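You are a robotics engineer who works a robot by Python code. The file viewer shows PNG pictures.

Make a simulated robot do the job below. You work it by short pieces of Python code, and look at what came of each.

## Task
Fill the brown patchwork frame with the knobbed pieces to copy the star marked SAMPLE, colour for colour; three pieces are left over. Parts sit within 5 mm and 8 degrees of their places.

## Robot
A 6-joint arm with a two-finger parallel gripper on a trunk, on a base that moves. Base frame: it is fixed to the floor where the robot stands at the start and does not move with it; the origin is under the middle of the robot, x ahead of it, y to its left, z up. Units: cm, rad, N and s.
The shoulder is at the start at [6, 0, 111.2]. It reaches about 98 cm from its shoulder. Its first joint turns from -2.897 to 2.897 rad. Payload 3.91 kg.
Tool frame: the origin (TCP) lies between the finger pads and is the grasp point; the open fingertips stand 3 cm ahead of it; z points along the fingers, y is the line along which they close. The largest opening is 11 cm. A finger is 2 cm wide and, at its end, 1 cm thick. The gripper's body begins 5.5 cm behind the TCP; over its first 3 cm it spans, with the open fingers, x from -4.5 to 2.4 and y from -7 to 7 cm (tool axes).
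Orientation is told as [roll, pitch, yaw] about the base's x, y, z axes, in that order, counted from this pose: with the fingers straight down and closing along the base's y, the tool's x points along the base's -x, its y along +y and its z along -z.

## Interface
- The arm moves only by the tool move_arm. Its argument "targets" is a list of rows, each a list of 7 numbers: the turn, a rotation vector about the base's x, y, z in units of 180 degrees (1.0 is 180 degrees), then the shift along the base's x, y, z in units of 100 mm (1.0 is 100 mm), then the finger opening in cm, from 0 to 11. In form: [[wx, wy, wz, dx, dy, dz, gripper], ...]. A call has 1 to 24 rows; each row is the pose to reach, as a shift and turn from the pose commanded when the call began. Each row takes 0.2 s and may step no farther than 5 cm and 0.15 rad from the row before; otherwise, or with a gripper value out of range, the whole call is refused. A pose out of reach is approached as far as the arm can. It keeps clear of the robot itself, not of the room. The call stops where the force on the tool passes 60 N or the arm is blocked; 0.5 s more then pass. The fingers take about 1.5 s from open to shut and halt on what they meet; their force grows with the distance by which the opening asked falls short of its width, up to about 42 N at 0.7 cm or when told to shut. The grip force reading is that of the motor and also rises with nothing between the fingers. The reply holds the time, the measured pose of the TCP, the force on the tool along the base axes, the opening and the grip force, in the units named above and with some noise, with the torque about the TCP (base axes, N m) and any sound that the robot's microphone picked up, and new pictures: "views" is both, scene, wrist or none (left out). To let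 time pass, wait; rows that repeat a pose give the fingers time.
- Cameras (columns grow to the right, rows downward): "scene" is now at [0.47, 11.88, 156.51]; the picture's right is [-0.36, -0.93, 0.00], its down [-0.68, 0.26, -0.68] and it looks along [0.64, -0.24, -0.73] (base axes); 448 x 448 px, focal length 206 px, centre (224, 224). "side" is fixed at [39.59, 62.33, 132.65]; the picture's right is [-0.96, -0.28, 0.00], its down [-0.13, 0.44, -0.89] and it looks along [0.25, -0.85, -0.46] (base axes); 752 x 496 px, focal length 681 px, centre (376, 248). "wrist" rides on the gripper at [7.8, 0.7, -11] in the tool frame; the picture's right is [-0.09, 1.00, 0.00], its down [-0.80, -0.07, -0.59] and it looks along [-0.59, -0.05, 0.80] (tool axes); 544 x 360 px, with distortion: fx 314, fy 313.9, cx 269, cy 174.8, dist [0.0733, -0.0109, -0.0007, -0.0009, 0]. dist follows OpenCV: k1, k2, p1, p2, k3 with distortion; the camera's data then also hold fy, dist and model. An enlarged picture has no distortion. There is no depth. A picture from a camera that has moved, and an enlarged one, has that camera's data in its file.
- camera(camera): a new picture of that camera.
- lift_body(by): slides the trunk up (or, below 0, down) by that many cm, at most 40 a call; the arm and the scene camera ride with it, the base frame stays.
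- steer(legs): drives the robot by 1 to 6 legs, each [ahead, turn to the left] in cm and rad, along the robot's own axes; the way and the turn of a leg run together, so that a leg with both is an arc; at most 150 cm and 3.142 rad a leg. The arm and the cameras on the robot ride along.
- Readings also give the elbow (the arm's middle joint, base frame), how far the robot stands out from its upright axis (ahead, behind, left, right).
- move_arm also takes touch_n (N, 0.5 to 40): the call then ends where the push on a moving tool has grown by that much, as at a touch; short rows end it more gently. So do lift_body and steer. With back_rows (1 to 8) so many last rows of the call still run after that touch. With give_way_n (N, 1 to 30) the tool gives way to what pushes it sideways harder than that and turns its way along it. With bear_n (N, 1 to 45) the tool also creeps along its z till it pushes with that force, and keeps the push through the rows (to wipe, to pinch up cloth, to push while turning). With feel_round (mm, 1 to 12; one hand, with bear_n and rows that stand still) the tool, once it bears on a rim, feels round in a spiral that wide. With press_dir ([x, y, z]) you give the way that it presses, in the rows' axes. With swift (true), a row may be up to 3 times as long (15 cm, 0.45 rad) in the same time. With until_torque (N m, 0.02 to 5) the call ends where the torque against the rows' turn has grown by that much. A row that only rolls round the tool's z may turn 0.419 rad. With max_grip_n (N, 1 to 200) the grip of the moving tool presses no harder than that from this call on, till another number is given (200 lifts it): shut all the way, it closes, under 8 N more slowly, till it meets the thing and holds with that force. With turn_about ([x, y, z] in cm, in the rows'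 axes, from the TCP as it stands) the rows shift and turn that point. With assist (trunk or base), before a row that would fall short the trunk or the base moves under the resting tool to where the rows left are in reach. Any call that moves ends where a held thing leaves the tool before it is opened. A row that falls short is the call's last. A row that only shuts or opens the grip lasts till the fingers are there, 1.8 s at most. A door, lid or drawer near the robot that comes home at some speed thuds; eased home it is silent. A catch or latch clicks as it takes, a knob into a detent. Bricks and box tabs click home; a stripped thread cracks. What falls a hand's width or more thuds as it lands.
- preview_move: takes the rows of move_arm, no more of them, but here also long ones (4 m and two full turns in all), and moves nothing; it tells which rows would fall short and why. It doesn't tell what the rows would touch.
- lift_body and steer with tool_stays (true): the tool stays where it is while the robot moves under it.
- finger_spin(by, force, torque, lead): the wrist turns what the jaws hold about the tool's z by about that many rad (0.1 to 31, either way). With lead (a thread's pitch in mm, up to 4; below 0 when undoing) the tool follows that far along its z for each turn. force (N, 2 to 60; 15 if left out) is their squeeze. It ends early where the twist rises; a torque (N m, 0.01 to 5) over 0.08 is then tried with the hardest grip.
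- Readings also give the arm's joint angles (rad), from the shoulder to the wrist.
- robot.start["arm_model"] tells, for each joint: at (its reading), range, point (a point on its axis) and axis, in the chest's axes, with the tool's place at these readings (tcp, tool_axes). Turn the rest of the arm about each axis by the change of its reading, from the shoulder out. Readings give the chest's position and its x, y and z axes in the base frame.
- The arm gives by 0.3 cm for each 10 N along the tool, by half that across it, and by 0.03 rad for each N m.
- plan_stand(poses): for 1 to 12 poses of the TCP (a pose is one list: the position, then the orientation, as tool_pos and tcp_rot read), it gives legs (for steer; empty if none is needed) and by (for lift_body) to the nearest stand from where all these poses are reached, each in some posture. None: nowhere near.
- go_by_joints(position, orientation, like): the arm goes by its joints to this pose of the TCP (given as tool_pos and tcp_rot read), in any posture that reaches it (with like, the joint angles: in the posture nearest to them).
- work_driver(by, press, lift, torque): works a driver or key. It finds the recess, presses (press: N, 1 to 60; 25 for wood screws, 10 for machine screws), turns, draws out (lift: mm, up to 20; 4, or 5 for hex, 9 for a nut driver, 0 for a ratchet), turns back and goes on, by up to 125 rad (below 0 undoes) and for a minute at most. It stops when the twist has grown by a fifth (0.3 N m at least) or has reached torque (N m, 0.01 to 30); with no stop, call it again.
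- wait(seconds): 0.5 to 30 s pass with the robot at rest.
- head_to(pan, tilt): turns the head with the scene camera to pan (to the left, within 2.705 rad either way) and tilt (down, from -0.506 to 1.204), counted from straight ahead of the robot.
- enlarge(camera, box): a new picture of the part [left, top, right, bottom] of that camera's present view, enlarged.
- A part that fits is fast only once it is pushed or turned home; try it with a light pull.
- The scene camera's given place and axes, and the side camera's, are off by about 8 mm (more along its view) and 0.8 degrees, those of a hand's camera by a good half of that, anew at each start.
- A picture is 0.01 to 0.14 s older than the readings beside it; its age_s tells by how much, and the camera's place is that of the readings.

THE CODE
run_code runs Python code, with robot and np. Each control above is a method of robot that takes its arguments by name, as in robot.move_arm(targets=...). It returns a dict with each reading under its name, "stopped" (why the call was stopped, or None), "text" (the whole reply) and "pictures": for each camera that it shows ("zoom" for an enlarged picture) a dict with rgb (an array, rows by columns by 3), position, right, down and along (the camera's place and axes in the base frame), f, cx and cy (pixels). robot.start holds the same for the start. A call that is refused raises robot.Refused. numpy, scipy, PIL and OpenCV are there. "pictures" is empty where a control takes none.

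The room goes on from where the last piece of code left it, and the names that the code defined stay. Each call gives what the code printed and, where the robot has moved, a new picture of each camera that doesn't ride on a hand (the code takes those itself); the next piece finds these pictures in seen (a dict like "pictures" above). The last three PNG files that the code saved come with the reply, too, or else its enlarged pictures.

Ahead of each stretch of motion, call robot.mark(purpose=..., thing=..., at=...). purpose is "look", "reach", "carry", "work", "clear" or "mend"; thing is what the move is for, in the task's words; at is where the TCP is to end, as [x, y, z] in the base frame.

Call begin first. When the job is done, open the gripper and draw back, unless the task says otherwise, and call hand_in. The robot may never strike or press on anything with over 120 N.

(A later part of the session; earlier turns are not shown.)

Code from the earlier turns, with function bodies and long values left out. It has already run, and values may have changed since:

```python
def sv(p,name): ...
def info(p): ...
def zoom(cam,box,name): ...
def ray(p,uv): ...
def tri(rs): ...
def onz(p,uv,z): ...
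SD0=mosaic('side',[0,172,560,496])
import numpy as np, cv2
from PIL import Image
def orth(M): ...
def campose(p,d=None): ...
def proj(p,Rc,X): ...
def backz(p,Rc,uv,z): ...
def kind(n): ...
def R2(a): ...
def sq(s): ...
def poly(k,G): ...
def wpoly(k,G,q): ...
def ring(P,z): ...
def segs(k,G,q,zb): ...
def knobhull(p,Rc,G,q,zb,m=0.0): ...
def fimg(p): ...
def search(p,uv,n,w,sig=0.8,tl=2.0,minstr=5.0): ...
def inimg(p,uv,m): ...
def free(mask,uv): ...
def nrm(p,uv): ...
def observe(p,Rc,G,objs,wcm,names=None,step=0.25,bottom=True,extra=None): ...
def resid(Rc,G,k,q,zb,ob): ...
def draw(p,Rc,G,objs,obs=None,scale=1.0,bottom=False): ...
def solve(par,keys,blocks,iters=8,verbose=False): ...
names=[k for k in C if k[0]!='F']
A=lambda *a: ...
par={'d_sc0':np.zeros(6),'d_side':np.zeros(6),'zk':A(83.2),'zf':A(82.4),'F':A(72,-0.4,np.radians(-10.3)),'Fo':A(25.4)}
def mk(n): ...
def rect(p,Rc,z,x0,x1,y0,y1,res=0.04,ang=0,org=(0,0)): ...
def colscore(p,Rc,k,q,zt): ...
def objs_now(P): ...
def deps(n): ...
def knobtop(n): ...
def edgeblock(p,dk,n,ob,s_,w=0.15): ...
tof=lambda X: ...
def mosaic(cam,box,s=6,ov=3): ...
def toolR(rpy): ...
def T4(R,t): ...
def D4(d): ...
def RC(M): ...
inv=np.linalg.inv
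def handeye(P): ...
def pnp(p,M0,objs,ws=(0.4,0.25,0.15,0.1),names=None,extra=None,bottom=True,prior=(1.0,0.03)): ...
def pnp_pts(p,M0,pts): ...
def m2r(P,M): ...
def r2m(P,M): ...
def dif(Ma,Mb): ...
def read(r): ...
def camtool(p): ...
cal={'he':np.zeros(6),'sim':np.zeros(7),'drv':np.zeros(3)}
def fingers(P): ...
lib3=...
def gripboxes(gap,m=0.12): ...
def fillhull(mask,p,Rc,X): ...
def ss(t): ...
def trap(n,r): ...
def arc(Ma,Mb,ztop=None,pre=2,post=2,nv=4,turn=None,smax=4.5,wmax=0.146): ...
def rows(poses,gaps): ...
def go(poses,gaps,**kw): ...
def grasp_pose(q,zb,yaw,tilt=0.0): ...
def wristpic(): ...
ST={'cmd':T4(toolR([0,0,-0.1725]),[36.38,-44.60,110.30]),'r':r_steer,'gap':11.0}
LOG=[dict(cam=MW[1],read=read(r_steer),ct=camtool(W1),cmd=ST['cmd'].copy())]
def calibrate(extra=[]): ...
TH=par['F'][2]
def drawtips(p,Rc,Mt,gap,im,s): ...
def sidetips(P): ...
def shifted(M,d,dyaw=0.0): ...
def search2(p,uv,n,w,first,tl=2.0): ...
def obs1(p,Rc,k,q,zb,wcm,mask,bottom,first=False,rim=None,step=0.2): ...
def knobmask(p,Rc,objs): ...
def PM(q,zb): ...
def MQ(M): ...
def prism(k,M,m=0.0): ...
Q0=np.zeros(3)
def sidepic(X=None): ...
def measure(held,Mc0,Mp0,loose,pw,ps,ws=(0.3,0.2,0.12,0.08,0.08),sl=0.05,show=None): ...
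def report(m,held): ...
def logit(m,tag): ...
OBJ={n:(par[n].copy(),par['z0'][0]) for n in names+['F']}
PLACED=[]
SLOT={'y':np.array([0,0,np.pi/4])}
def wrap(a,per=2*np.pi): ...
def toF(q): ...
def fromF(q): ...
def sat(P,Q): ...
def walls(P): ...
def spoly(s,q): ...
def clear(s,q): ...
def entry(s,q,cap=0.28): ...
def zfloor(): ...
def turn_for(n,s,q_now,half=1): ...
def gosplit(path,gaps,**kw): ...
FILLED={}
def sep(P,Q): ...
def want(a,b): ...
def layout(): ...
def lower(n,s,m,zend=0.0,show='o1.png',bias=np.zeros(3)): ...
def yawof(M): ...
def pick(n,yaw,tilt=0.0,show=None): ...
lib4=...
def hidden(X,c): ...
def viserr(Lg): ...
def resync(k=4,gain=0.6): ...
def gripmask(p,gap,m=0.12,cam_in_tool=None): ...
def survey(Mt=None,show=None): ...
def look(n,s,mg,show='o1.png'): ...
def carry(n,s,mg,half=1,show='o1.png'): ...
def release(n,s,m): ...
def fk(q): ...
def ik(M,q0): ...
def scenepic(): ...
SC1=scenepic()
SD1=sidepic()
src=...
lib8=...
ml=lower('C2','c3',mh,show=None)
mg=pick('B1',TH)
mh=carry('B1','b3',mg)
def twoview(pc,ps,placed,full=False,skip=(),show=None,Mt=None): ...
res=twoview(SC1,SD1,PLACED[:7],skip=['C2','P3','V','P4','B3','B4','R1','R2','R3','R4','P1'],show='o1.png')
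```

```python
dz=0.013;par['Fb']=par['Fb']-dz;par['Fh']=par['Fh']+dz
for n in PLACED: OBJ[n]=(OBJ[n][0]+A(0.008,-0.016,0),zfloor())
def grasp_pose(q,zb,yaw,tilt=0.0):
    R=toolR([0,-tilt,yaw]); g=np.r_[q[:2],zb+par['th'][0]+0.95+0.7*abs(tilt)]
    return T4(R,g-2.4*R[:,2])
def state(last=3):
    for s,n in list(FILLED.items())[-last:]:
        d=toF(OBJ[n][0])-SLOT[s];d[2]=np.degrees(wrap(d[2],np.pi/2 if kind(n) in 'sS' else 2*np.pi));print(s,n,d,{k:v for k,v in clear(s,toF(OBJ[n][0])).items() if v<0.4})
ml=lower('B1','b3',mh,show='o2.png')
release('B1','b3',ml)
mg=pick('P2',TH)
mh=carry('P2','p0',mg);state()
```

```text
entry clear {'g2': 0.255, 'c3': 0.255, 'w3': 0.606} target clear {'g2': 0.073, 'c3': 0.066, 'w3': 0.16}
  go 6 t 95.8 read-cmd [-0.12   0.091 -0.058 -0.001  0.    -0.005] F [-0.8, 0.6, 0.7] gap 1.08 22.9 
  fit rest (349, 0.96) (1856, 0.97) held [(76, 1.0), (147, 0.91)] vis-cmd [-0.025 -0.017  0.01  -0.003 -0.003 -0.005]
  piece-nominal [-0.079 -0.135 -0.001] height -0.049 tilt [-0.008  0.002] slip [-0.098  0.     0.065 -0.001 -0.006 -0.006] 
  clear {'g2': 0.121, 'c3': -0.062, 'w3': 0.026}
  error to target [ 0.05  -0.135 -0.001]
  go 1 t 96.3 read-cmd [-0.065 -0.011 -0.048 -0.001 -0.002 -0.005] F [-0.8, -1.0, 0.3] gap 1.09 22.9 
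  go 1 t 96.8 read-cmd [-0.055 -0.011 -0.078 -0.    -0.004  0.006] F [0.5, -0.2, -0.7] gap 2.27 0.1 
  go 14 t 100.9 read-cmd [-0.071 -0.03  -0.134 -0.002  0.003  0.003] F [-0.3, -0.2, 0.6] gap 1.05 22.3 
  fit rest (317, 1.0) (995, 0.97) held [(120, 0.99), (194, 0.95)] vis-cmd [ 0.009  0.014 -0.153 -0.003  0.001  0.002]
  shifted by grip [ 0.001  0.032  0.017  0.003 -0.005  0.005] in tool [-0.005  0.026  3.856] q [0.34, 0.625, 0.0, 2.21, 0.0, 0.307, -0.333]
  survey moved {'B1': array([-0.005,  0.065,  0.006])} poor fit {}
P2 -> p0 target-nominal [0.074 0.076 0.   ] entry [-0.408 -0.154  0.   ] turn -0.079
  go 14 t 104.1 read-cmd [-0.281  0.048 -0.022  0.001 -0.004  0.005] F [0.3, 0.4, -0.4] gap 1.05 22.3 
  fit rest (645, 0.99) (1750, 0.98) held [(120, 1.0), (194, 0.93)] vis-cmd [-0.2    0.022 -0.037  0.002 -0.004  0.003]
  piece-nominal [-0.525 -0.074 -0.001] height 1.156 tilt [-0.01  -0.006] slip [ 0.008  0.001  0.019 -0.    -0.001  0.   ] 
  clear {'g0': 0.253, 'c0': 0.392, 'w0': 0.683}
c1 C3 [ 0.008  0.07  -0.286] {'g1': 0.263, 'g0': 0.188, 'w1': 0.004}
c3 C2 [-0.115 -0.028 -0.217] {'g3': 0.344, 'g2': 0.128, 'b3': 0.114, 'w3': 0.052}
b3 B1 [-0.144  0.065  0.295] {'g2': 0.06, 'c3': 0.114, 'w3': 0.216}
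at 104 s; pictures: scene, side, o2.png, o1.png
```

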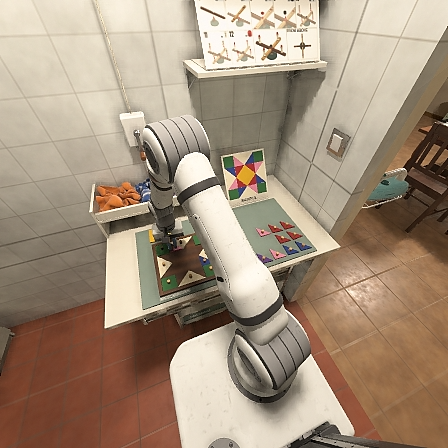

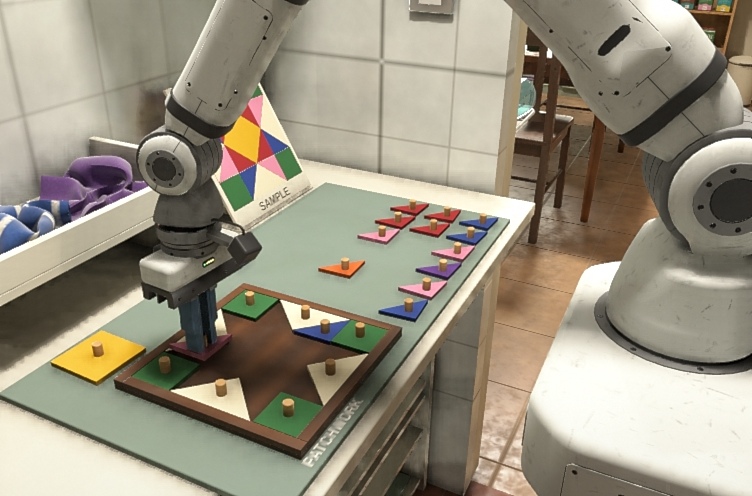

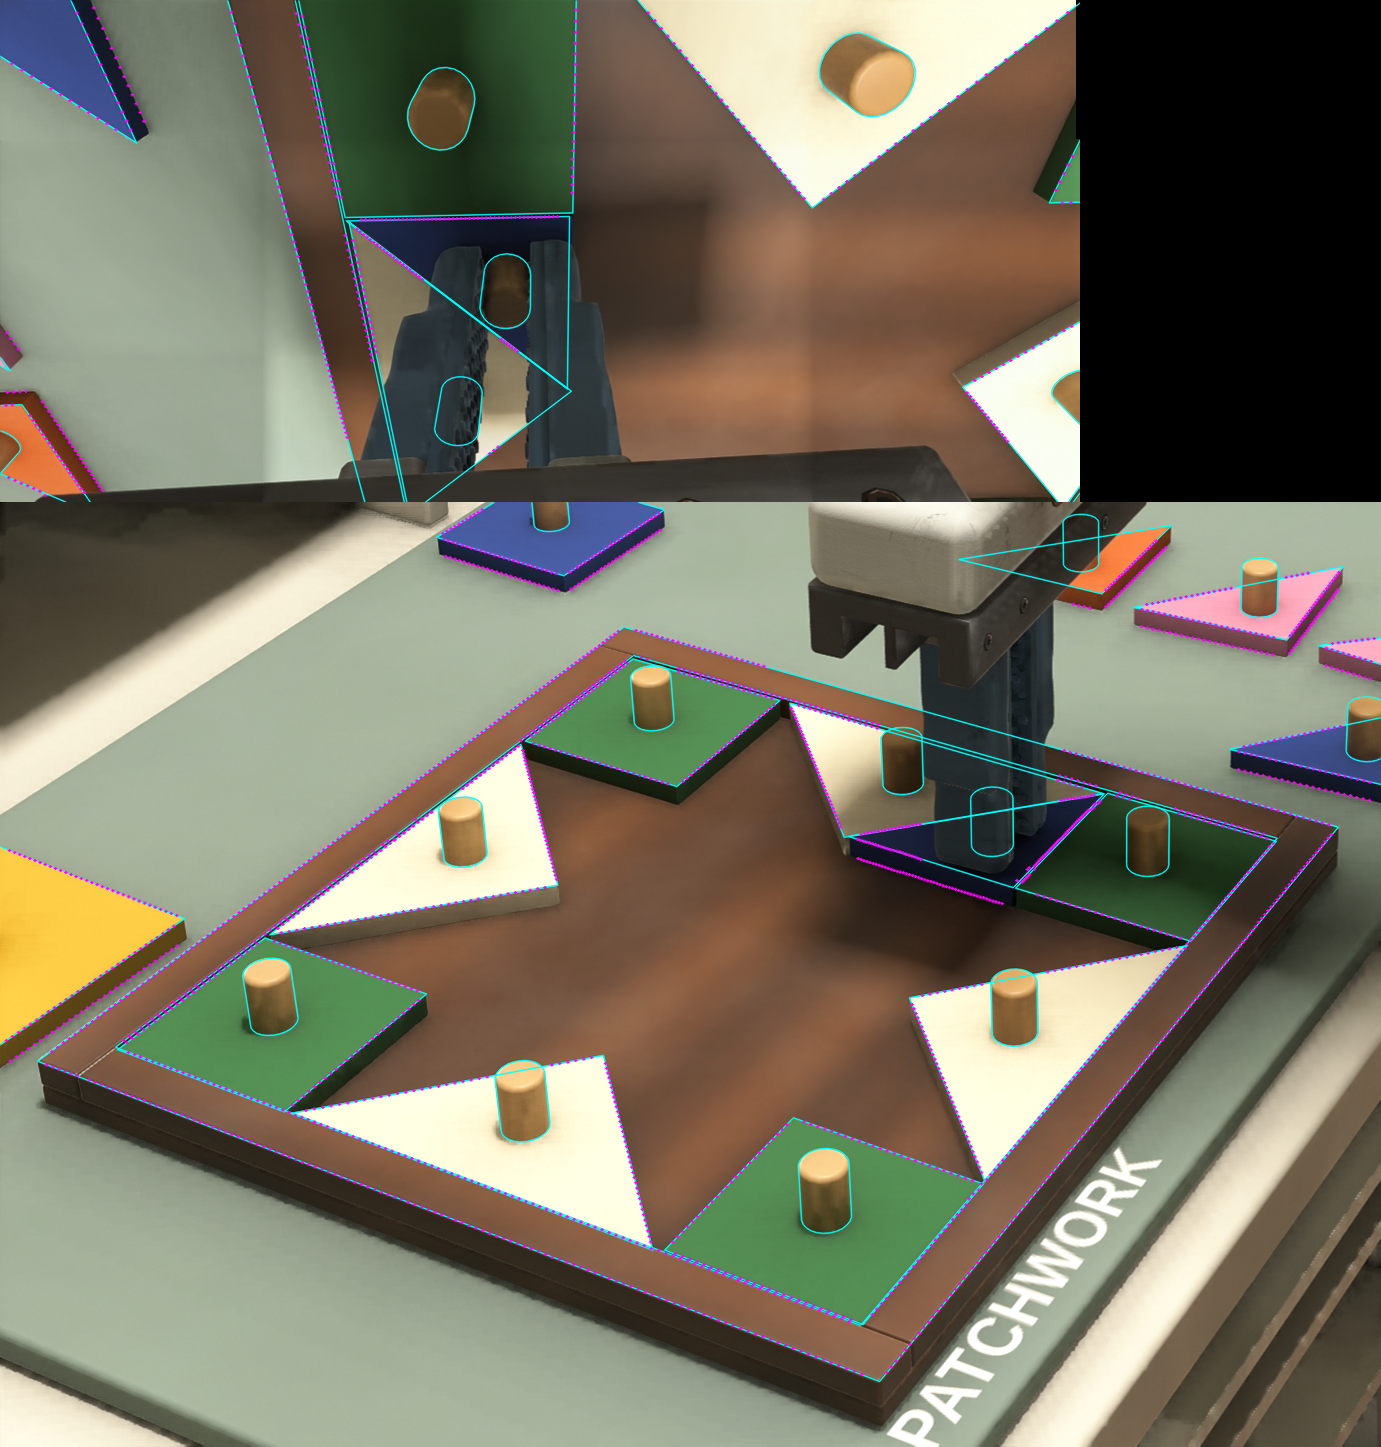

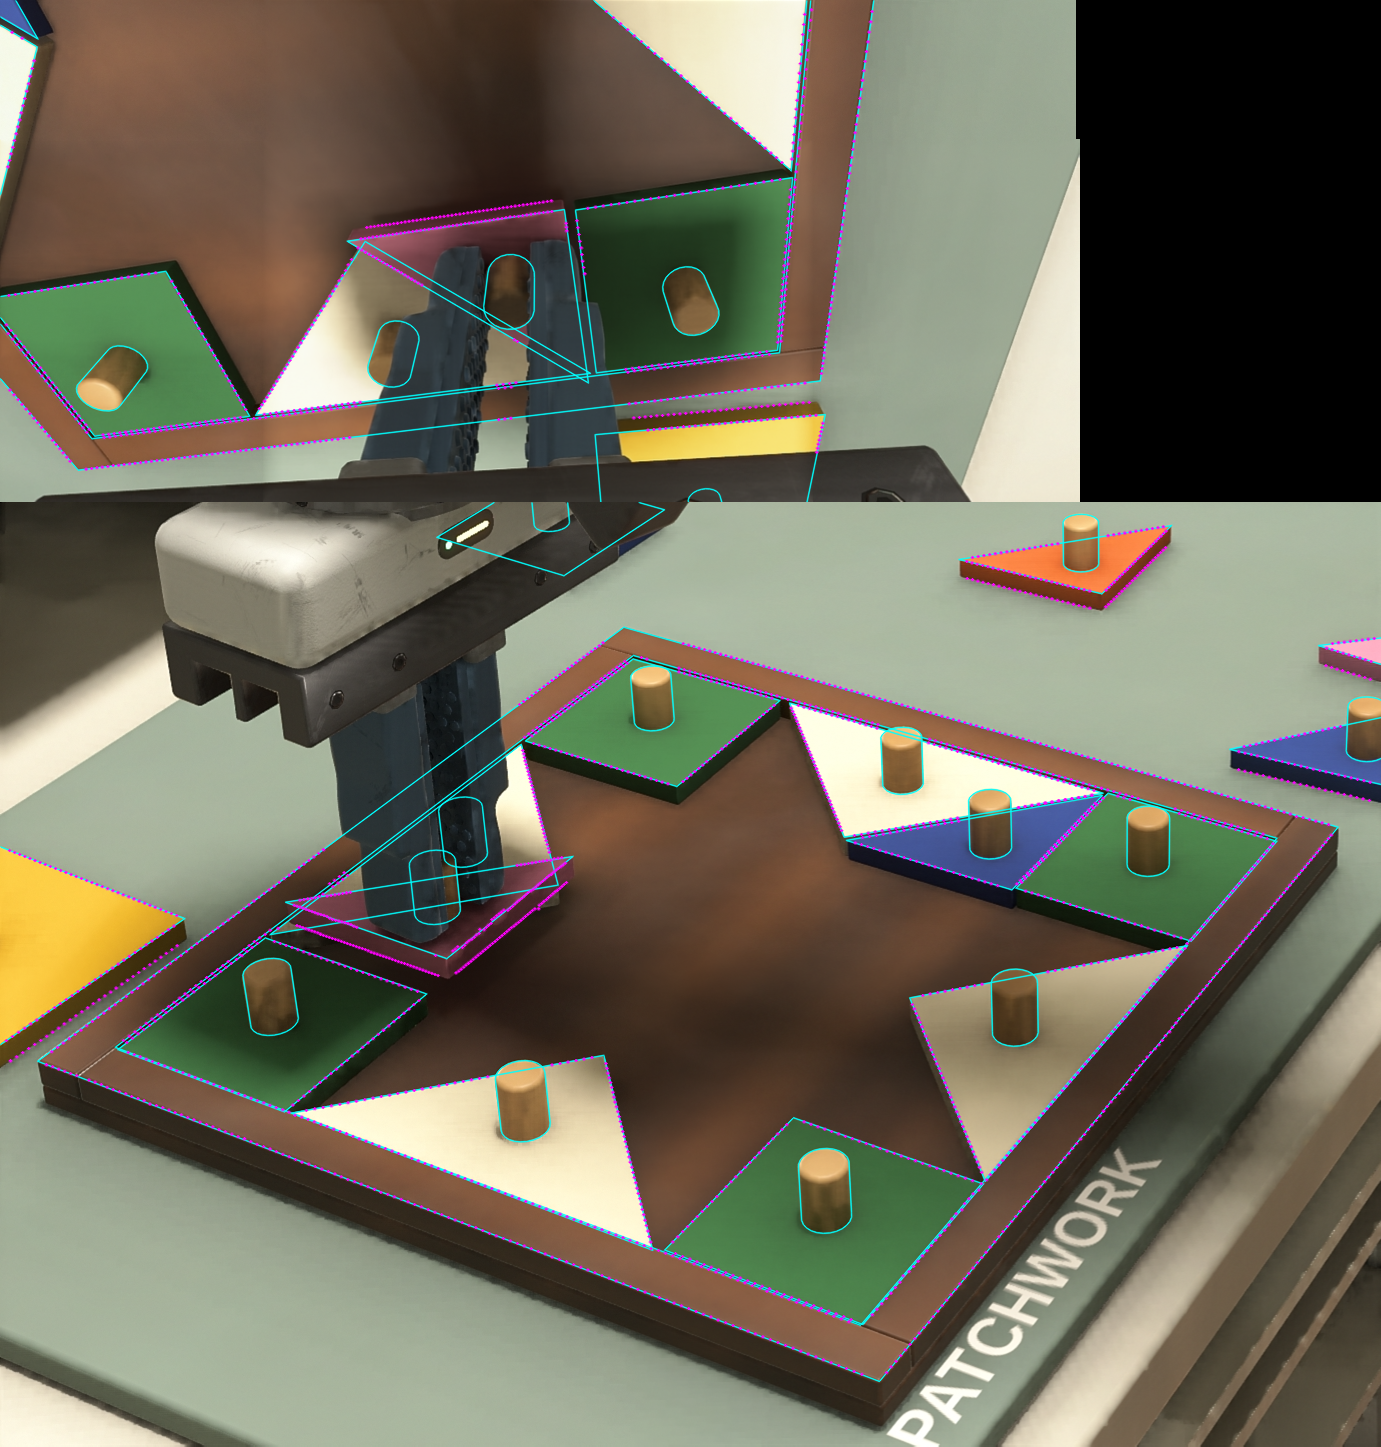

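```python
lib4=lib4.replace("par,k,Q0,0.,o)/sig,0.15)","par,k,Q0,0.,o)/sig,0.005 if sunk else 0.15)").replace("inhand)/np.repeat([0.02,0.003],3),1))","inhand)/np.repeat([0.005,0.002] if sunk else [0.02,0.003],3),0 if sunk else 1))")
open('lib4.py','w').write(lib4);exec(lib4)
lib8=lib8.replace("np.linalg.norm(e[:2])>0.085","np.linalg.norm(e[:2])>0.11").replace("if h>0.06: d[2]=-h","if h>0.08 or (d.any() and h>0): d[2]=-h");exec(lib8)
def put(n,s,mh,show=None):
    e=viserr(LOG[-1]);ml=lower(n,s,mh,zend=-0.05,show=show,bias=np.r_[0.3*e[:2],0]);globals()['ml']=ml
    release(n,s,ml)
put('P2','p0',mh)
mg=pick('B2',TH-0.45)
mh=carry('B2','b0',mg);state()
```

```text
entry clear {'g0': 0.258, 'c0': 0.257, 'w0': 0.493} target clear {'g0': 0.104, 'c0': 0.077, 'w0': 0.085}
  go 6 t 105.6 read-cmd [-0.167  0.129  0.014  0.001 -0.004  0.004] F [-0.7, 1.1, 2.4] gap 1.05 21.8 
  fit rest (568, 0.99) (1703, 0.98) held [(120, 0.96), (145, 0.88)] vis-cmd [-0.12   0.017  0.032  0.    -0.005  0.001]
  piece-nominal [ 0.098  0.08  -0.001] height 0.017 tilt [-0.011 -0.005] slip [-0.     0.001 -0.     0.     0.     0.   ] 
  clear {'g0': 0.098, 'c0': 0.059, 'w0': 0.06}
  error to target [ 0.024  0.004 -0.001]
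  go 1 t 106.4 read-cmd [-0.147  0.129 -0.026 -0.    -0.002  0.002] F [-1.1, -0.2, -0.6] gap 2.3 0.1 
  go 17 t 111.3 read-cmd [-0.123  0.084 -0.079  0.003 -0.001 -0.002] F [-0.4, 0.3, 0.4] gap 1.09 21.5 
  fit rest (539, 0.78) (579, 0.98) held [(120, 0.91), (174, 0.95)] vis-cmd [-0.036 -0.029  0.     0.005  0.001 -0.001]
  shifted by grip [-0.065  0.167  0.094 -0.    -0.003  0.003] in tool [0.109 0.124 3.933] q [0.223, 0.545, 0.0, 2.449, 0.026, 0.147, 0.211]
  survey moved {'P2': array([ 0.003, -0.025, -0.012])} poor fit {}
B2 -> b0 target-nominal [ 0.073 -0.028  0.   ] entry [-0.375  0.154  0.   ] turn 1.502
  go 18 t 115.4 read-cmd [-0.091 -0.019 -0.061  0.    -0.003  0.001] F [-0.9, 0.4, 0.9] gap 1.09 21.9 
  fit rest (326, 0.96) (1831, 0.96) held [(119, 0.87), (103, 0.74)] vis-cmd [-0.078 -0.029 -0.006 -0.002 -0.008 -0.001]
  piece-nominal [-0.22  0.07  0.  ] height 1.185 tilt [-0.011 -0.   ] slip [-0.108  0.053  0.06   0.001  0.001 -0.   ] 
  clear {'g3': 0.205, 'c0': 0.238, 'p0': 0.331, 'w0': 0.378}
c3 C2 [-0.116 -0.028 -0.228] {'g3': 0.344, 'g2': 0.128, 'b3': 0.117, 'w3': 0.052}
b3 B1 [-0.146  0.068  0.265] {'g2': 0.061, 'c3': 0.117, 'w3': 0.22}
p0 P2 [ 0.104  0.057 -0.752] {'g0': 0.104, 'c0': 0.023, 'w0': 0.035}
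at 115 s; pictures: scene, side, o1.png
```

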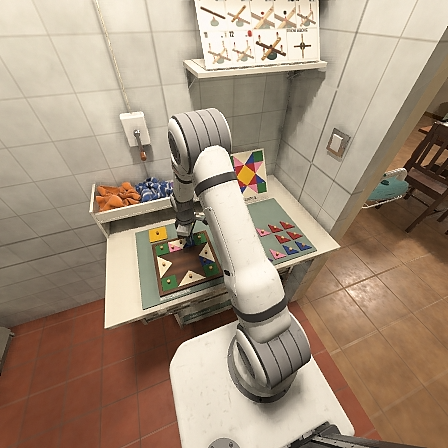

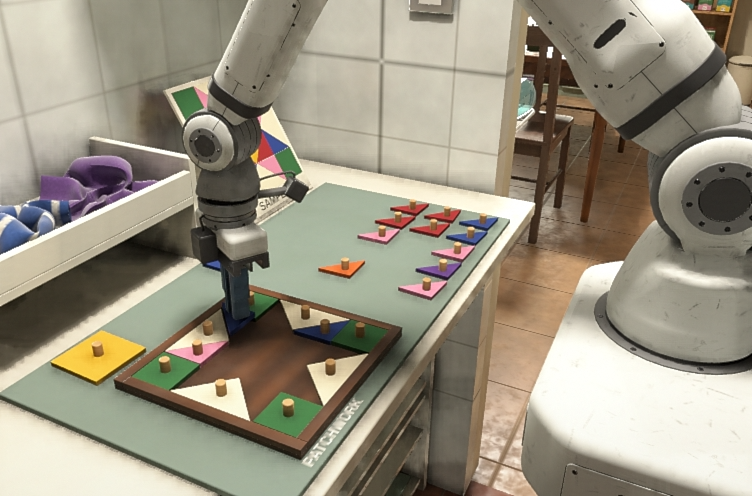

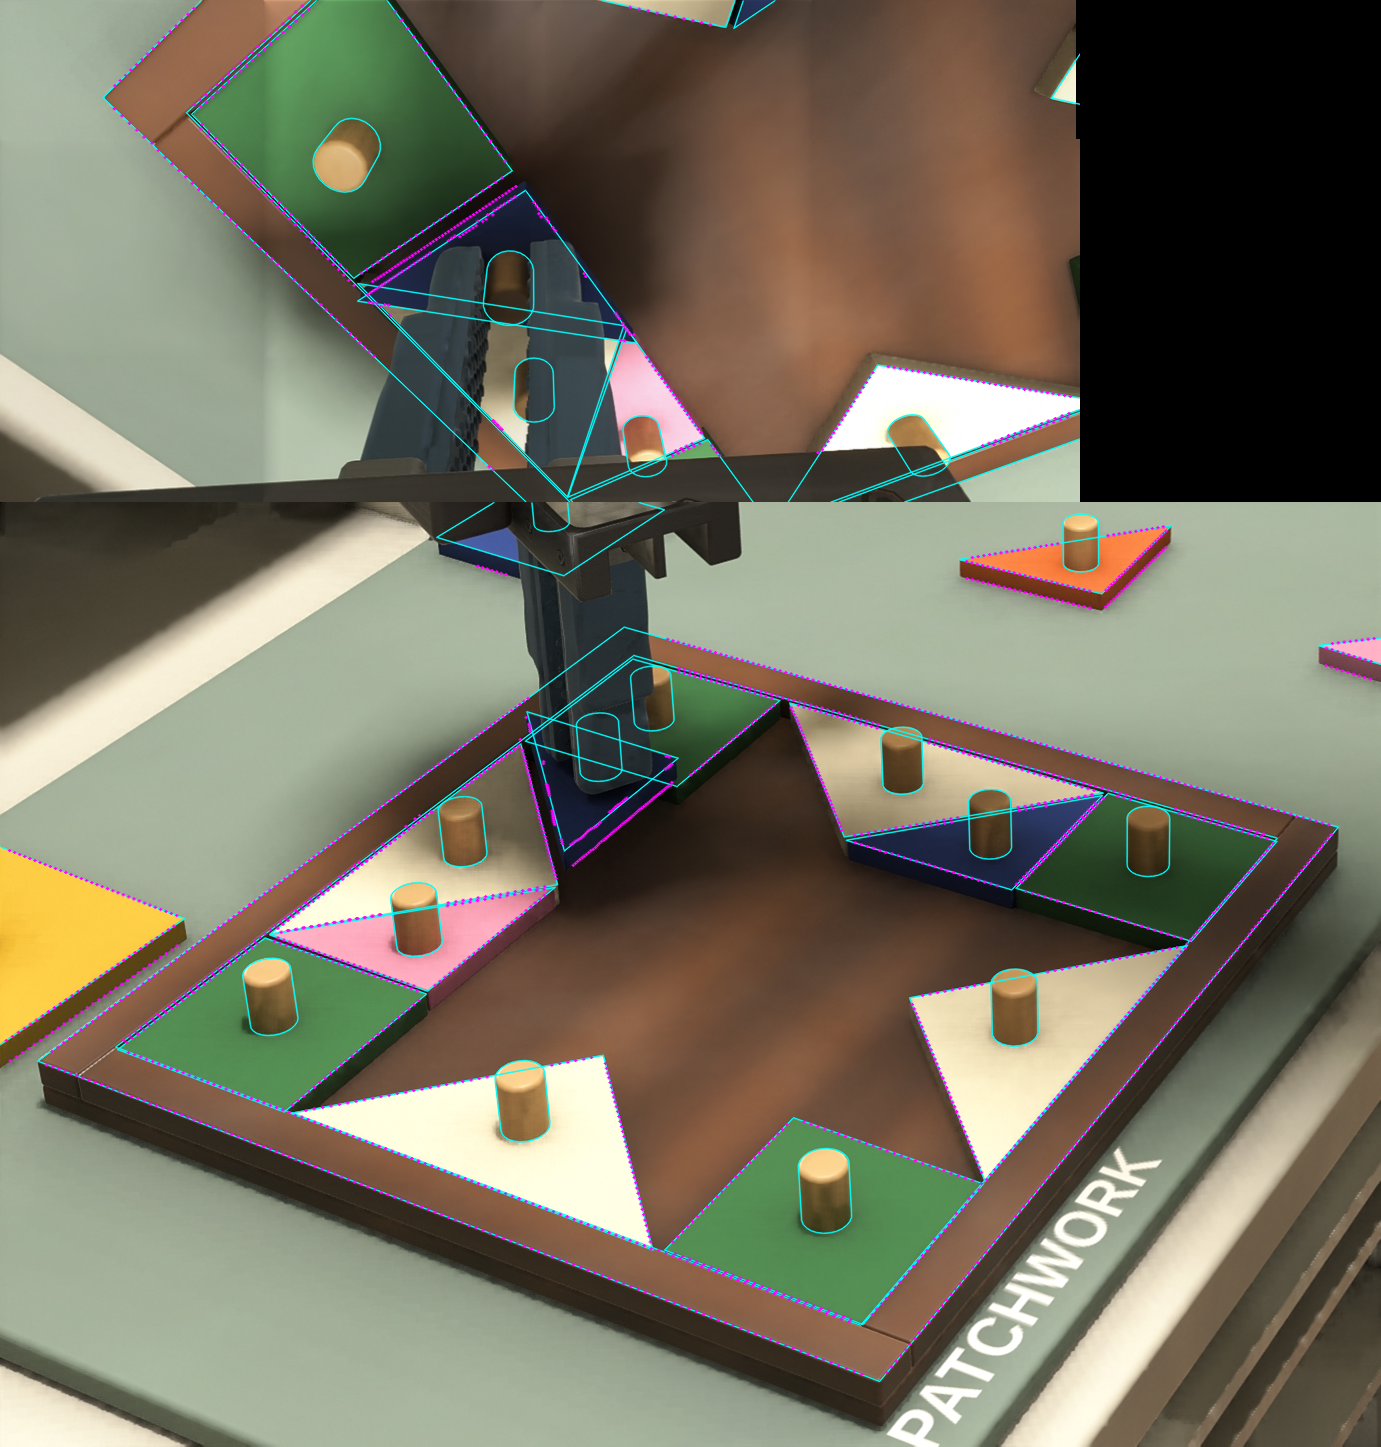

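```python
lib4=lib4.replace("        if held: bl.append((['p'],lambda Q:Q['p']/np.repeat([0.3,0.03],3),0))\n",
"        if held: bl.append((['p'],lambda Q:Q['p']/(np.repeat([0.3,0.03],3) if inhand is not None else A(.1,.1,.008,.002,.002,.006)),0))\n        if held: bl.append((['p','c'],lambda Q:(handeye(cal)@inv(Mc0@D4(Q['c']))@Mp0@D4(Q['p'])@A(0,0,1.6,1))[1:2]/0.006,0))\n").replace("[0.02,0.003],3),0 if sunk else 1))","[0.01,0.002],3),0 if sunk else 1))").replace("0.005 if sunk else 0.15","0.005 if sunk else 0.06")
open('lib4.py','w').write(lib4);exec(lib4)
Lg=LOG[-2];assert Lg['tag']=='grip B2'
mg=measure('B2',r2m(cal,Lg['cmd']@handeye(cal)),PM(*OBJ['B2']),[],mg['pw'],mg['ps'],show='o2.png')
print(dif(mg['piece'],PM(*OBJ['B2'])),(inv(mg['cam']@inv(handeye(cal)))@mg['piece'])[:3,3],{k:v for k,v in mg['fit'].items() if k[0]=='c' or k[1]=='B2'})
LOG.pop();mh=look('B2','b0',mg,None)
```

```text
[-0.041  0.012 -0.002 -0.    -0.     0.001] [ 0.002 -0.004  4.02 ] {('c', 'B2'): (104, 1.0), ('c', 'G3'): (50, 1.0), ('c', 'C2'): (70, 1.0), ('c', 'B1'): (63, 1.0), ('c', 'P3'): (79, 1.0), ('c', 'V'): (100, 0.99), ('c', 'P4'): (22, 0.9545454545454546), ('c', 'F'): (153, 0.45751633986928103), ('s', 'B2'): (178, 0.9438202247191011)}
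  fit rest (326, 0.91) (1829, 0.96) held [(119, 0.84), (109, 0.79)] vis-cmd [-0.072 -0.037  0.002 -0.002 -0.006 -0.   ]
  piece-nominal [-0.186  0.086 -0.   ] height 1.133 tilt [-0.008  0.002] slip [-0.003  0.004 -0.009 -0.     0.     0.   ] 
  clear {'g3': 0.218, 'c0': 0.206, 'p0': 0.293, 'w0': 0.346}
at 115 s; pictures: o2.png
```

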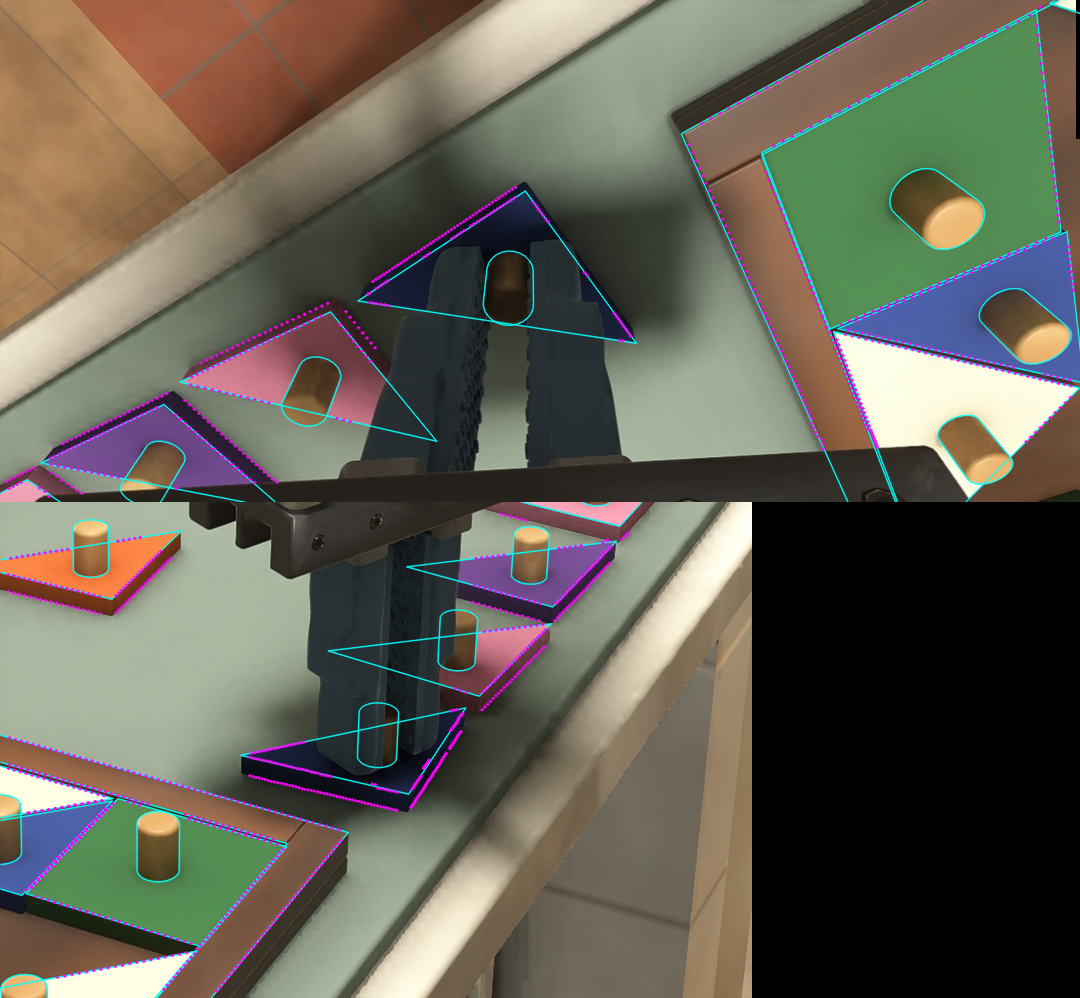

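```python
def knobbase(p,Rc,q,zb,w,mask):
    R,c=Rc;v=c[:2]-q[:2];a=np.arctan2(v[1],v[0])+np.linspace(-1.0,1.0,21);u=np.c_[np.cos(a),np.sin(a),np.zeros(21)]
    X=np.r_[q[:2],zb+par['th'][0]]+par['kr'][0]*u;uv=proj(p,Rc,X);tt=proj(p,Rc,X+0.01*np.c_[-u[:,1],u[:,0],u[:,2]])-uv;tt/=np.linalg.norm(tt,axis=1)[:,None]
    ok=inimg(p,uv,6)&free(mask,uv)
    if ok.sum()<3: return None
    m,g=search2(p,uv[ok],np.c_[-tt[:,1],tt[:,0]][ok],max(2.5,w*p['f']/((X[0]-c)@R[:,2])),False,tl=1.0)
    return nrm(p,m[g]) if g.sum()>2 else None
def knobres(Rc,q,zb,D):
    R,c=Rc;d=D@R.T;X=c+d*((zb+par['th'][0]-c[2])/d[:,2])[:,None];return (np.linalg.norm(X[:,:2]-q[:2],axis=1)-par['kr'][0])*0.65
Rs=campose(SD0,par['d_side'])
print({n:round(float(np.median(knobres(Rs,par[n],par['z0'][0],knobbase(SD0,Rs,par[n],par['z0'][0],0.1,np.zeros(SD0['rgb'].shape[:2],np.uint8))))),3) for n in names})
lib8=lib8.replace("            if o is None: continue\n","""            D=knobbase(p,Rc,q,zb,w,p['mask']|knobmask(p,Rc,{k:cur[k] for k in PLACED if k!=n})) if inside else None
            if D is not None: bl.append((['s',n],lambda Q,D=D,n=n,zb=zb:knobres(RC(cam(Q)),Q[n],zb,D)/sig,0.5))
            if o is None: continue
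""");open('lib8.py','w').write(lib8);exec(lib8)
put('B2','b0',mh)
mg=pick('P4',TH+1.5)
mh=carry('P4','p2',mg,half=-1);state()
```

```text
{'Y': -0.02, 'G1': -0.02, 'G2': -0.022, 'BS': -0.03, 'G3': -0.029, 'G4': -0.029, 'C1': -0.036, 'C2': -0.042, 'C3': -0.045, 'C4': -0.052, 'O': -0.036, 'P1': -0.041, 'R1': -0.041, 'R2': -0.043, 'R3': -0.036, 'R4': -0.043, 'B1': -0.032, 'P2': -0.035, 'B2': -0.032, 'P3': -0.038, 'V': -0.038, 'P4': -0.042, 'B3': -0.041, 'B4': -0.049}
  entry clear {'g3': 0.259, 'c0': 0.259, 'p0': 0.348, 'w0': 0.461} target clear {'g3': 0.104, 'c0': 0.103, 'p0': 0.22, 'w0': 0.087}
  go 6 t 117.1 read-cmd [ 0.015 -0.09   0.042 -0.001 -0.001  0.   ] F [0.1, 0.3, 0.4] gap 1.09 21.7 
  fit rest (265, 0.94) (1784, 0.95) held [(71, 0.93), (141, 0.49)] vis-cmd [ 0.026  0.007  0.067  0.001 -0.007 -0.   ]
  piece-nominal [ 0.144  0.03  -0.   ] height 0.013 tilt [-0.009 -0.001] slip [ 0.001  0.    -0.     0.    -0.    -0.   ] 
  clear {'g3': 0.163, 'c0': 0.011, 'p0': 0.228, 'w0': 0.015}
  error to target [ 0.071  0.059 -0.   ]
  go 1 t 117.8 read-cmd [ 0.035 -0.1    0.002 -0.001 -0.001  0.   ] F [0.0, -0.4, 0.7] gap 2.29 0.0 
  go 19 t 122.8 read-cmd [-0.001  0.118  0.021  0.001 -0.003 -0.002] F [0.0, 0.4, 0.8] gap 1.06 22.7 
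  fit rest (166, 0.98) (803, 0.98) held [(63, 0.89), (171, 0.85)] vis-cmd [ 0.031 -0.02  -0.032  0.001 -0.005 -0.002]
  shifted by grip [ 0.042 -0.011  0.001 -0.    -0.    -0.004] in tool [-0.018  0.009  3.993] q [0.691, 0.627, 0.0, 2.197, 0.014, 0.318, -2.194]
  survey moved {'B1': array([-0.001, -0.037,  0.01 ]), 'B2': array([ 0.026, -0.035,  0.013])} poor fit {'B1': 0.72, 'B2': 0.54}
P4 -> p2 target-nominal [-0.074 -0.003  0.   ] entry [0.415 0.163 0.   ] turn -3.104
  go 3 t 123.8 read-cmd [-0.061 -0.032 -0.169  0.003  0.002 -0.001] F [0.4, 0.0, 0.8] gap 1.06 22.6 
  go 24 t 129.0 read-cmd [ 0.01  -0.034  0.124  0.003 -0.001  0.002] F [0.3, 0.3, -0.5] gap 1.06 21.8 
  fit rest (560, 0.91) (1766, 0.94) held [(62, 0.65), (176, 0.89)] vis-cmd [-0.06  -0.053  0.098  0.005 -0.002  0.002]
  piece-nominal [0.299 0.13  0.004] height 1.301 tilt [-0.005 -0.003] slip [-0.001 -0.     0.005 -0.001 -0.    -0.001] 
  clear {'g2': 0.293, 'c2': 0.232, 'b3': 0.234, 'w2': 0.466}
b3 B1 [-0.138  0.029  0.847] {'g2': 0.045, 'c3': 0.059, 'w3': 0.165}
p0 P2 [ 0.126  0.038 -1.076] {'g0': 0.108, 'c0': -0.028, 'b0': 0.248, 'w0': 0.005}
b0 B2 [ 0.178 -0.001  0.725] {'g3': 0.142, 'c0': -0.011, 'p0': 0.248, 'w0': -0.038}
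at 129 s; pictures: scene, side, o1.png
```

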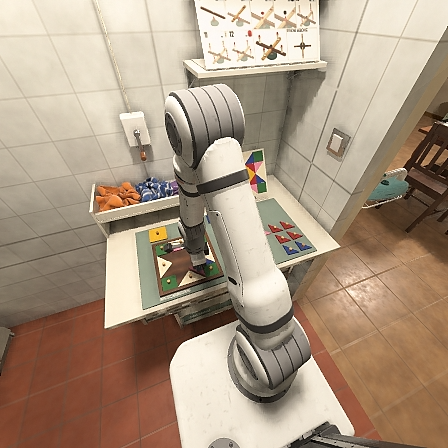

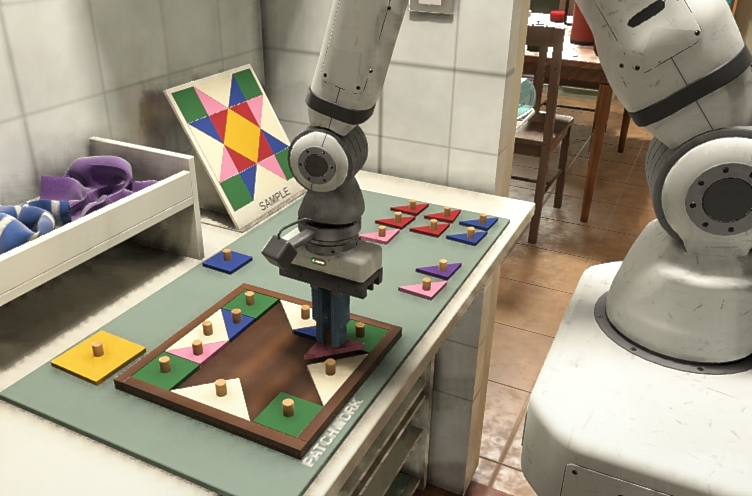

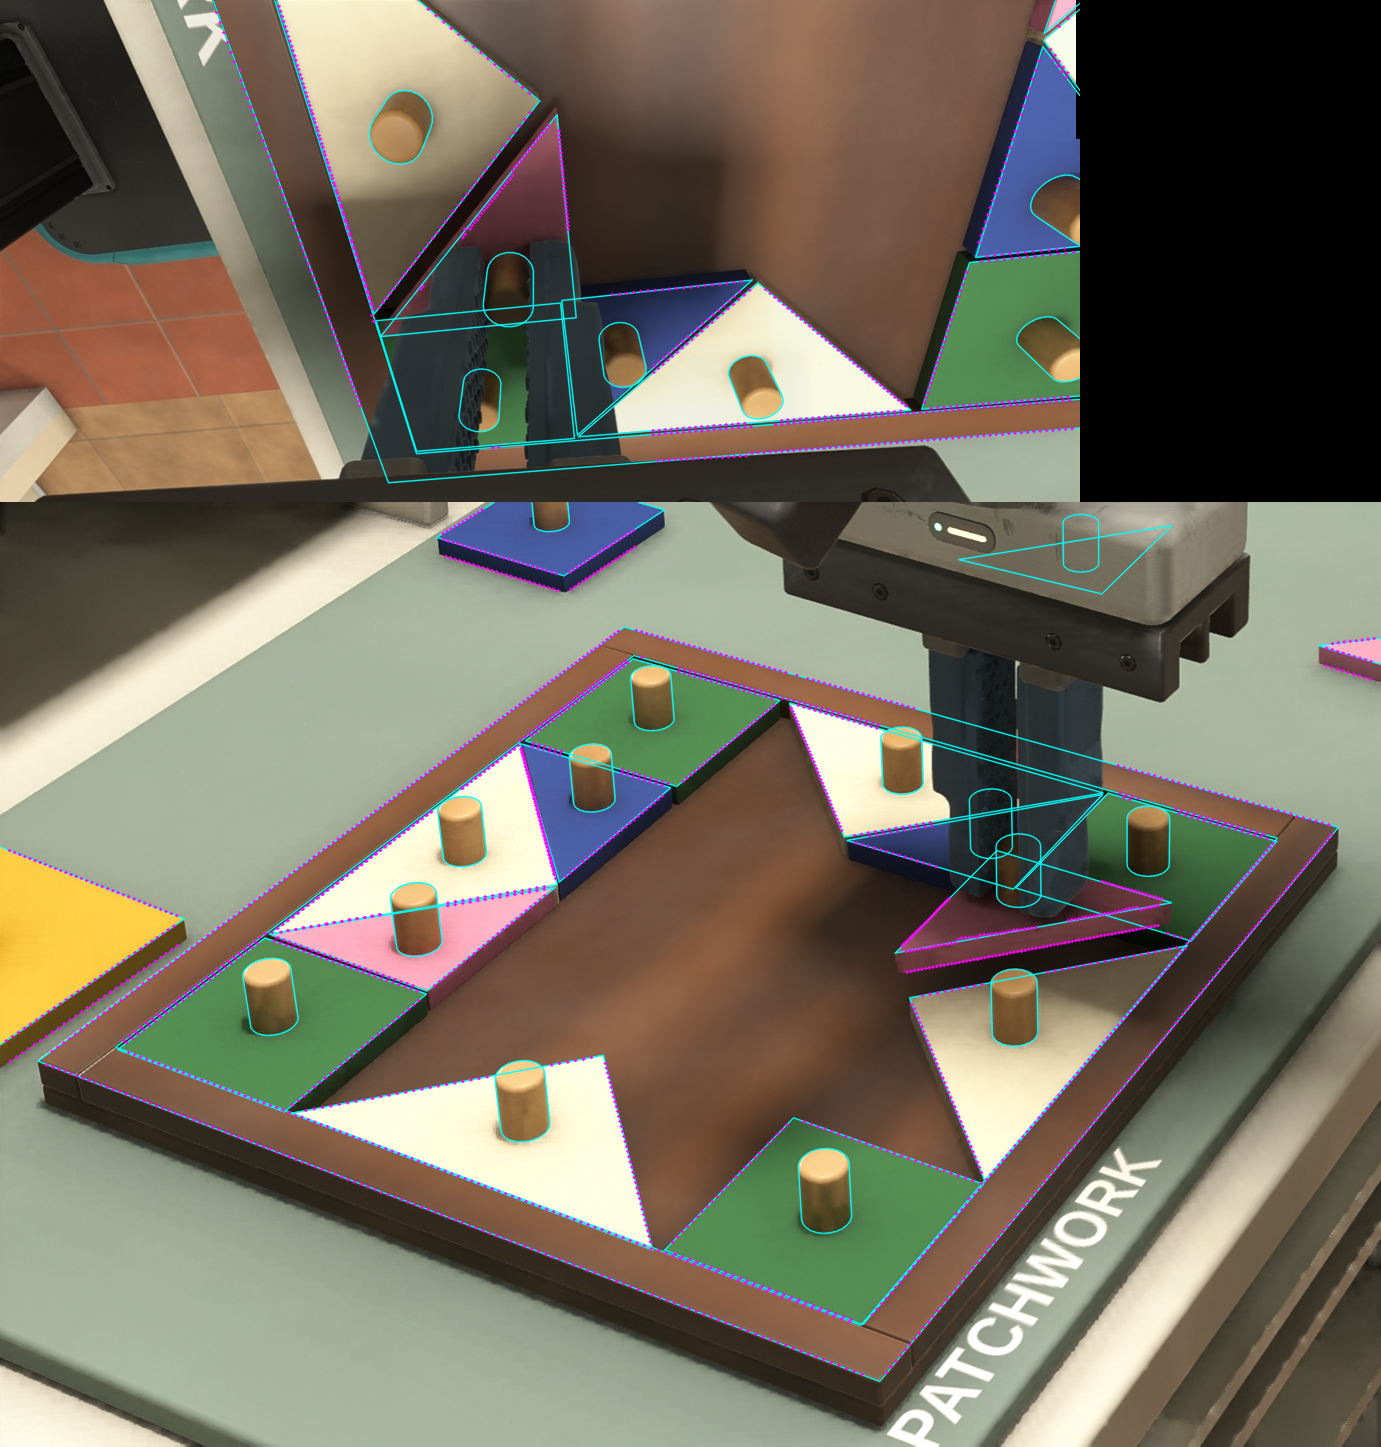

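```python
def knobres(Rc,q,zb,D):
    R,c=Rc;d=D@R.T;X=c+d*((zb+par['th'][0]-c[2])/d[:,2])[:,None];return (np.linalg.norm(X[:,:2]-q[:2],axis=1)-par['kr'][0])*0.65+0.029
def abut(n):
    U=wpoly(kind(n),par,OBJ[n][0]);t=np.roll(U,-1,0)-U;X=U+t/2+0.2*np.c_[t[:,1],-t[:,0]]/np.linalg.norm(t,axis=1)[:,None]
    return [i for i,x in enumerate(X) if any(cv2.pointPolygonTest(wpoly(kind(k),par,OBJ[k][0]).astype(np.float32),(float(x[0]),float(x[1])),False)>0 for k in PLACED if k!=n)]
def dropabut(n,o):
    if o is None or n not in PLACED or n[0] in 'CY': return o
    k=~np.isin(o[0],abut(n))|(np.arange(len(o[0]))%6==0);return (o[0][k],o[1][k])+o[2:]
lib8=lib8.replace("            if o is None: continue\n","            o=dropabut(n,o)\n            if o is None: continue\n");exec(lib8)
lib4=lib4.replace("                if o is not None:\n                    OBS[ck][n]=o","                o=dropabut(n,o)\n                if o is not None:\n                    OBS[ck][n]=o");exec(lib4)
put('P4','p2',mh)
mg=pick('B4',TH+1.4)
mh=carry('B4','b1',mg,half=-1) if False else None
```

```text
entry clear {'g2': 0.34, 'c2': 0.256, 'b3': 0.257, 'w2': 0.5} target clear {'g2': 0.176, 'c2': 0.078, 'b3': 0.1, 'w2': 0.085}
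  go 6 t 130.4 read-cmd [ 0.049 -0.022  0.136  0.002 -0.002 -0.003] F [0.5, 0.3, 4.0] gap 1.06 22.1 
  fit rest (384, 0.87) (1497, 0.95) held [(65, 1.0), (89, 1.0)] vis-cmd [ 0.053 -0.027  0.15   0.005 -0.003 -0.002]
  piece-nominal [ 0.017  0.023 -0.004] height 0.0 tilt [-0.005 -0.004] slip [-0.001  0.     0.    -0.     0.    -0.   ] 
  clear {'g2': 0.202, 'c2': 0.128, 'b3': 0.118, 'w2': 0.17}
  error to target [ 0.091  0.026 -0.004]
  go 1 t 131.6 read-cmd [ 0.049 -0.022  0.116  0.     0.001 -0.002] F [-0.2, 0.2, 0.9] gap 2.31 0.1 
  go 7 t 133.5 read-cmd [-0.1    0.023  0.085  0.007 -0.001  0.003] F [-1.0, -0.6, 0.4] gap 2.67 0.1 
  go 24 t 139.6 read-cmd [ 0.063  0.044 -0.095 -0.002  0.003 -0.002] F [-0.1, 0.7, 1.0] gap 1.09 21.7 
  fit rest (243, 1.0) (596, 0.99) held [(56, 0.79), (156, 0.83)] vis-cmd [ 0.041  0.022 -0.089 -0.003 -0.    -0.002]
  shifted by grip [ 0.018 -0.035 -0.001  0.     0.001 -0.002] in tool [0.034 0.005 3.938] q [0.885, 0.742, 0.0, 1.906, -0.005, 0.494, -2.271]
at 140 s; pictures: scene, side, 557_zoom.png, 558_zoom.png, 559_zoom.png
```

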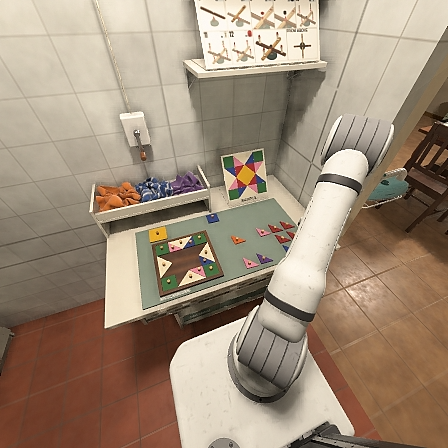

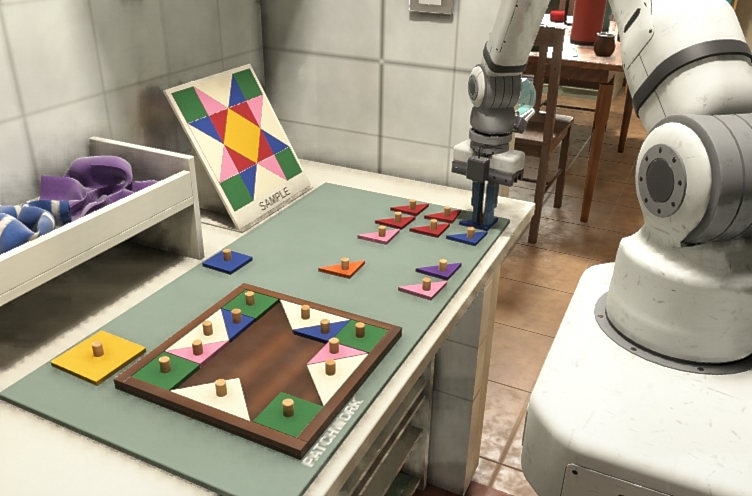

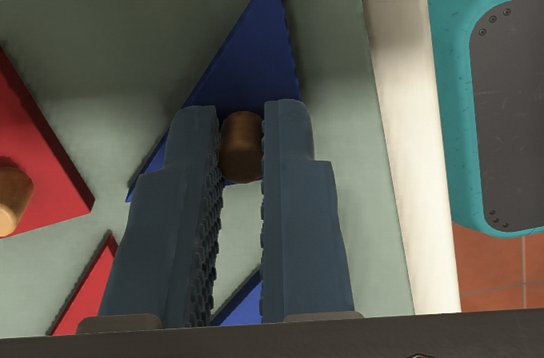

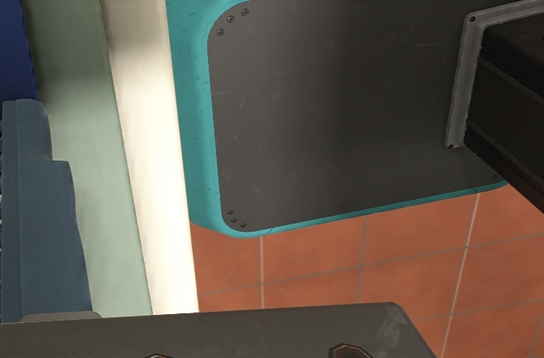

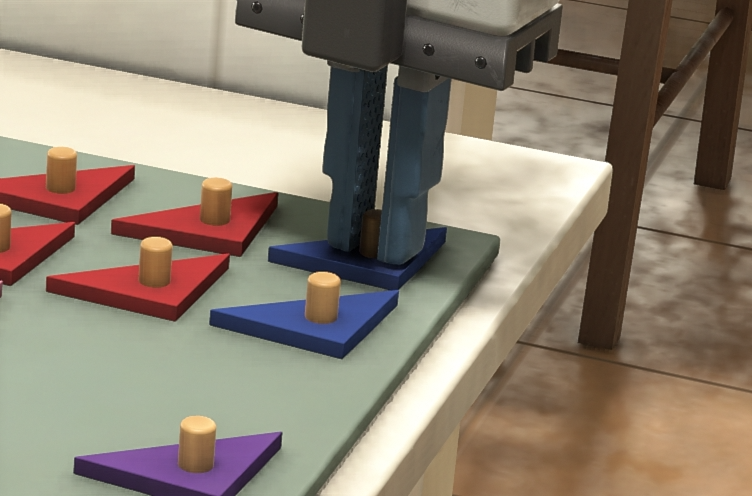

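```python
sv(scenepic(),'o2.png')
mh=carry('B4','b1',mg,half=-1);state(4)
```

```text
survey moved {'G2': array([-0.006,  0.026, -0.001]), 'C4': array([-0.013,  0.029,  0.002]), 'B1': array([-0.01 ,  0.037, -0.011]), 'P2': array([-0.016,  0.017,  0.007]), 'B2': array([-0.034,  0.03 , -0.006])} poor fit {}
B4 -> b1 target-nominal [0.055 0.077 0.   ] entry [-0.145 -0.395  0.   ] turn -3.089
  go 3 t 140.7 read-cmd [-0.097  0.054 -0.055 -0.001 -0.002 -0.   ] F [-0.5, 0.3, 0.4] gap 1.09 21.7 
  go 23 t 145.8 read-cmd [-0.042  0.14  -0.105  0.005 -0.003  0.002] F [-0.3, 0.7, 0.3] gap 1.09 22.2 
  fit rest (772, 0.85) (1485, 0.98) held [(41, 0.71), (162, 0.93)] vis-cmd [-0.036  0.047 -0.074  0.005 -0.001  0.002]
  piece-nominal [-0.129 -0.254  0.003] height 1.145 tilt [-0.001 -0.   ] slip [ 0.003  0.018 -0.001 -0.    -0.001 -0.   ] 
  clear {'g0': 0.293, 'c1': 0.175, 'p0': 0.355, 'w1': 0.408}
b3 B1 [-0.155  0.064  0.237] {'g2': 0.058, 'c3': 0.122, 'p2': 0.076, 'w3': 0.217}
p0 P2 [ 0.106  0.053 -0.695] {'g0': 0.125, 'c0': 0.003, 'b0': 0.21, 'w0': 0.034}
b0 B2 [0.139 0.024 0.398] {'g3': 0.16, 'c0': 0.02, 'p0': 0.21, 'w0': 0.01}
p2 P4 [ 0.002  0.026 -0.011] {'g2': 0.192, 'c2': 0.148, 'b3': 0.076, 'w2': 0.16}
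at 146 s; pictures: scene, side, o2.png, o1.png
```

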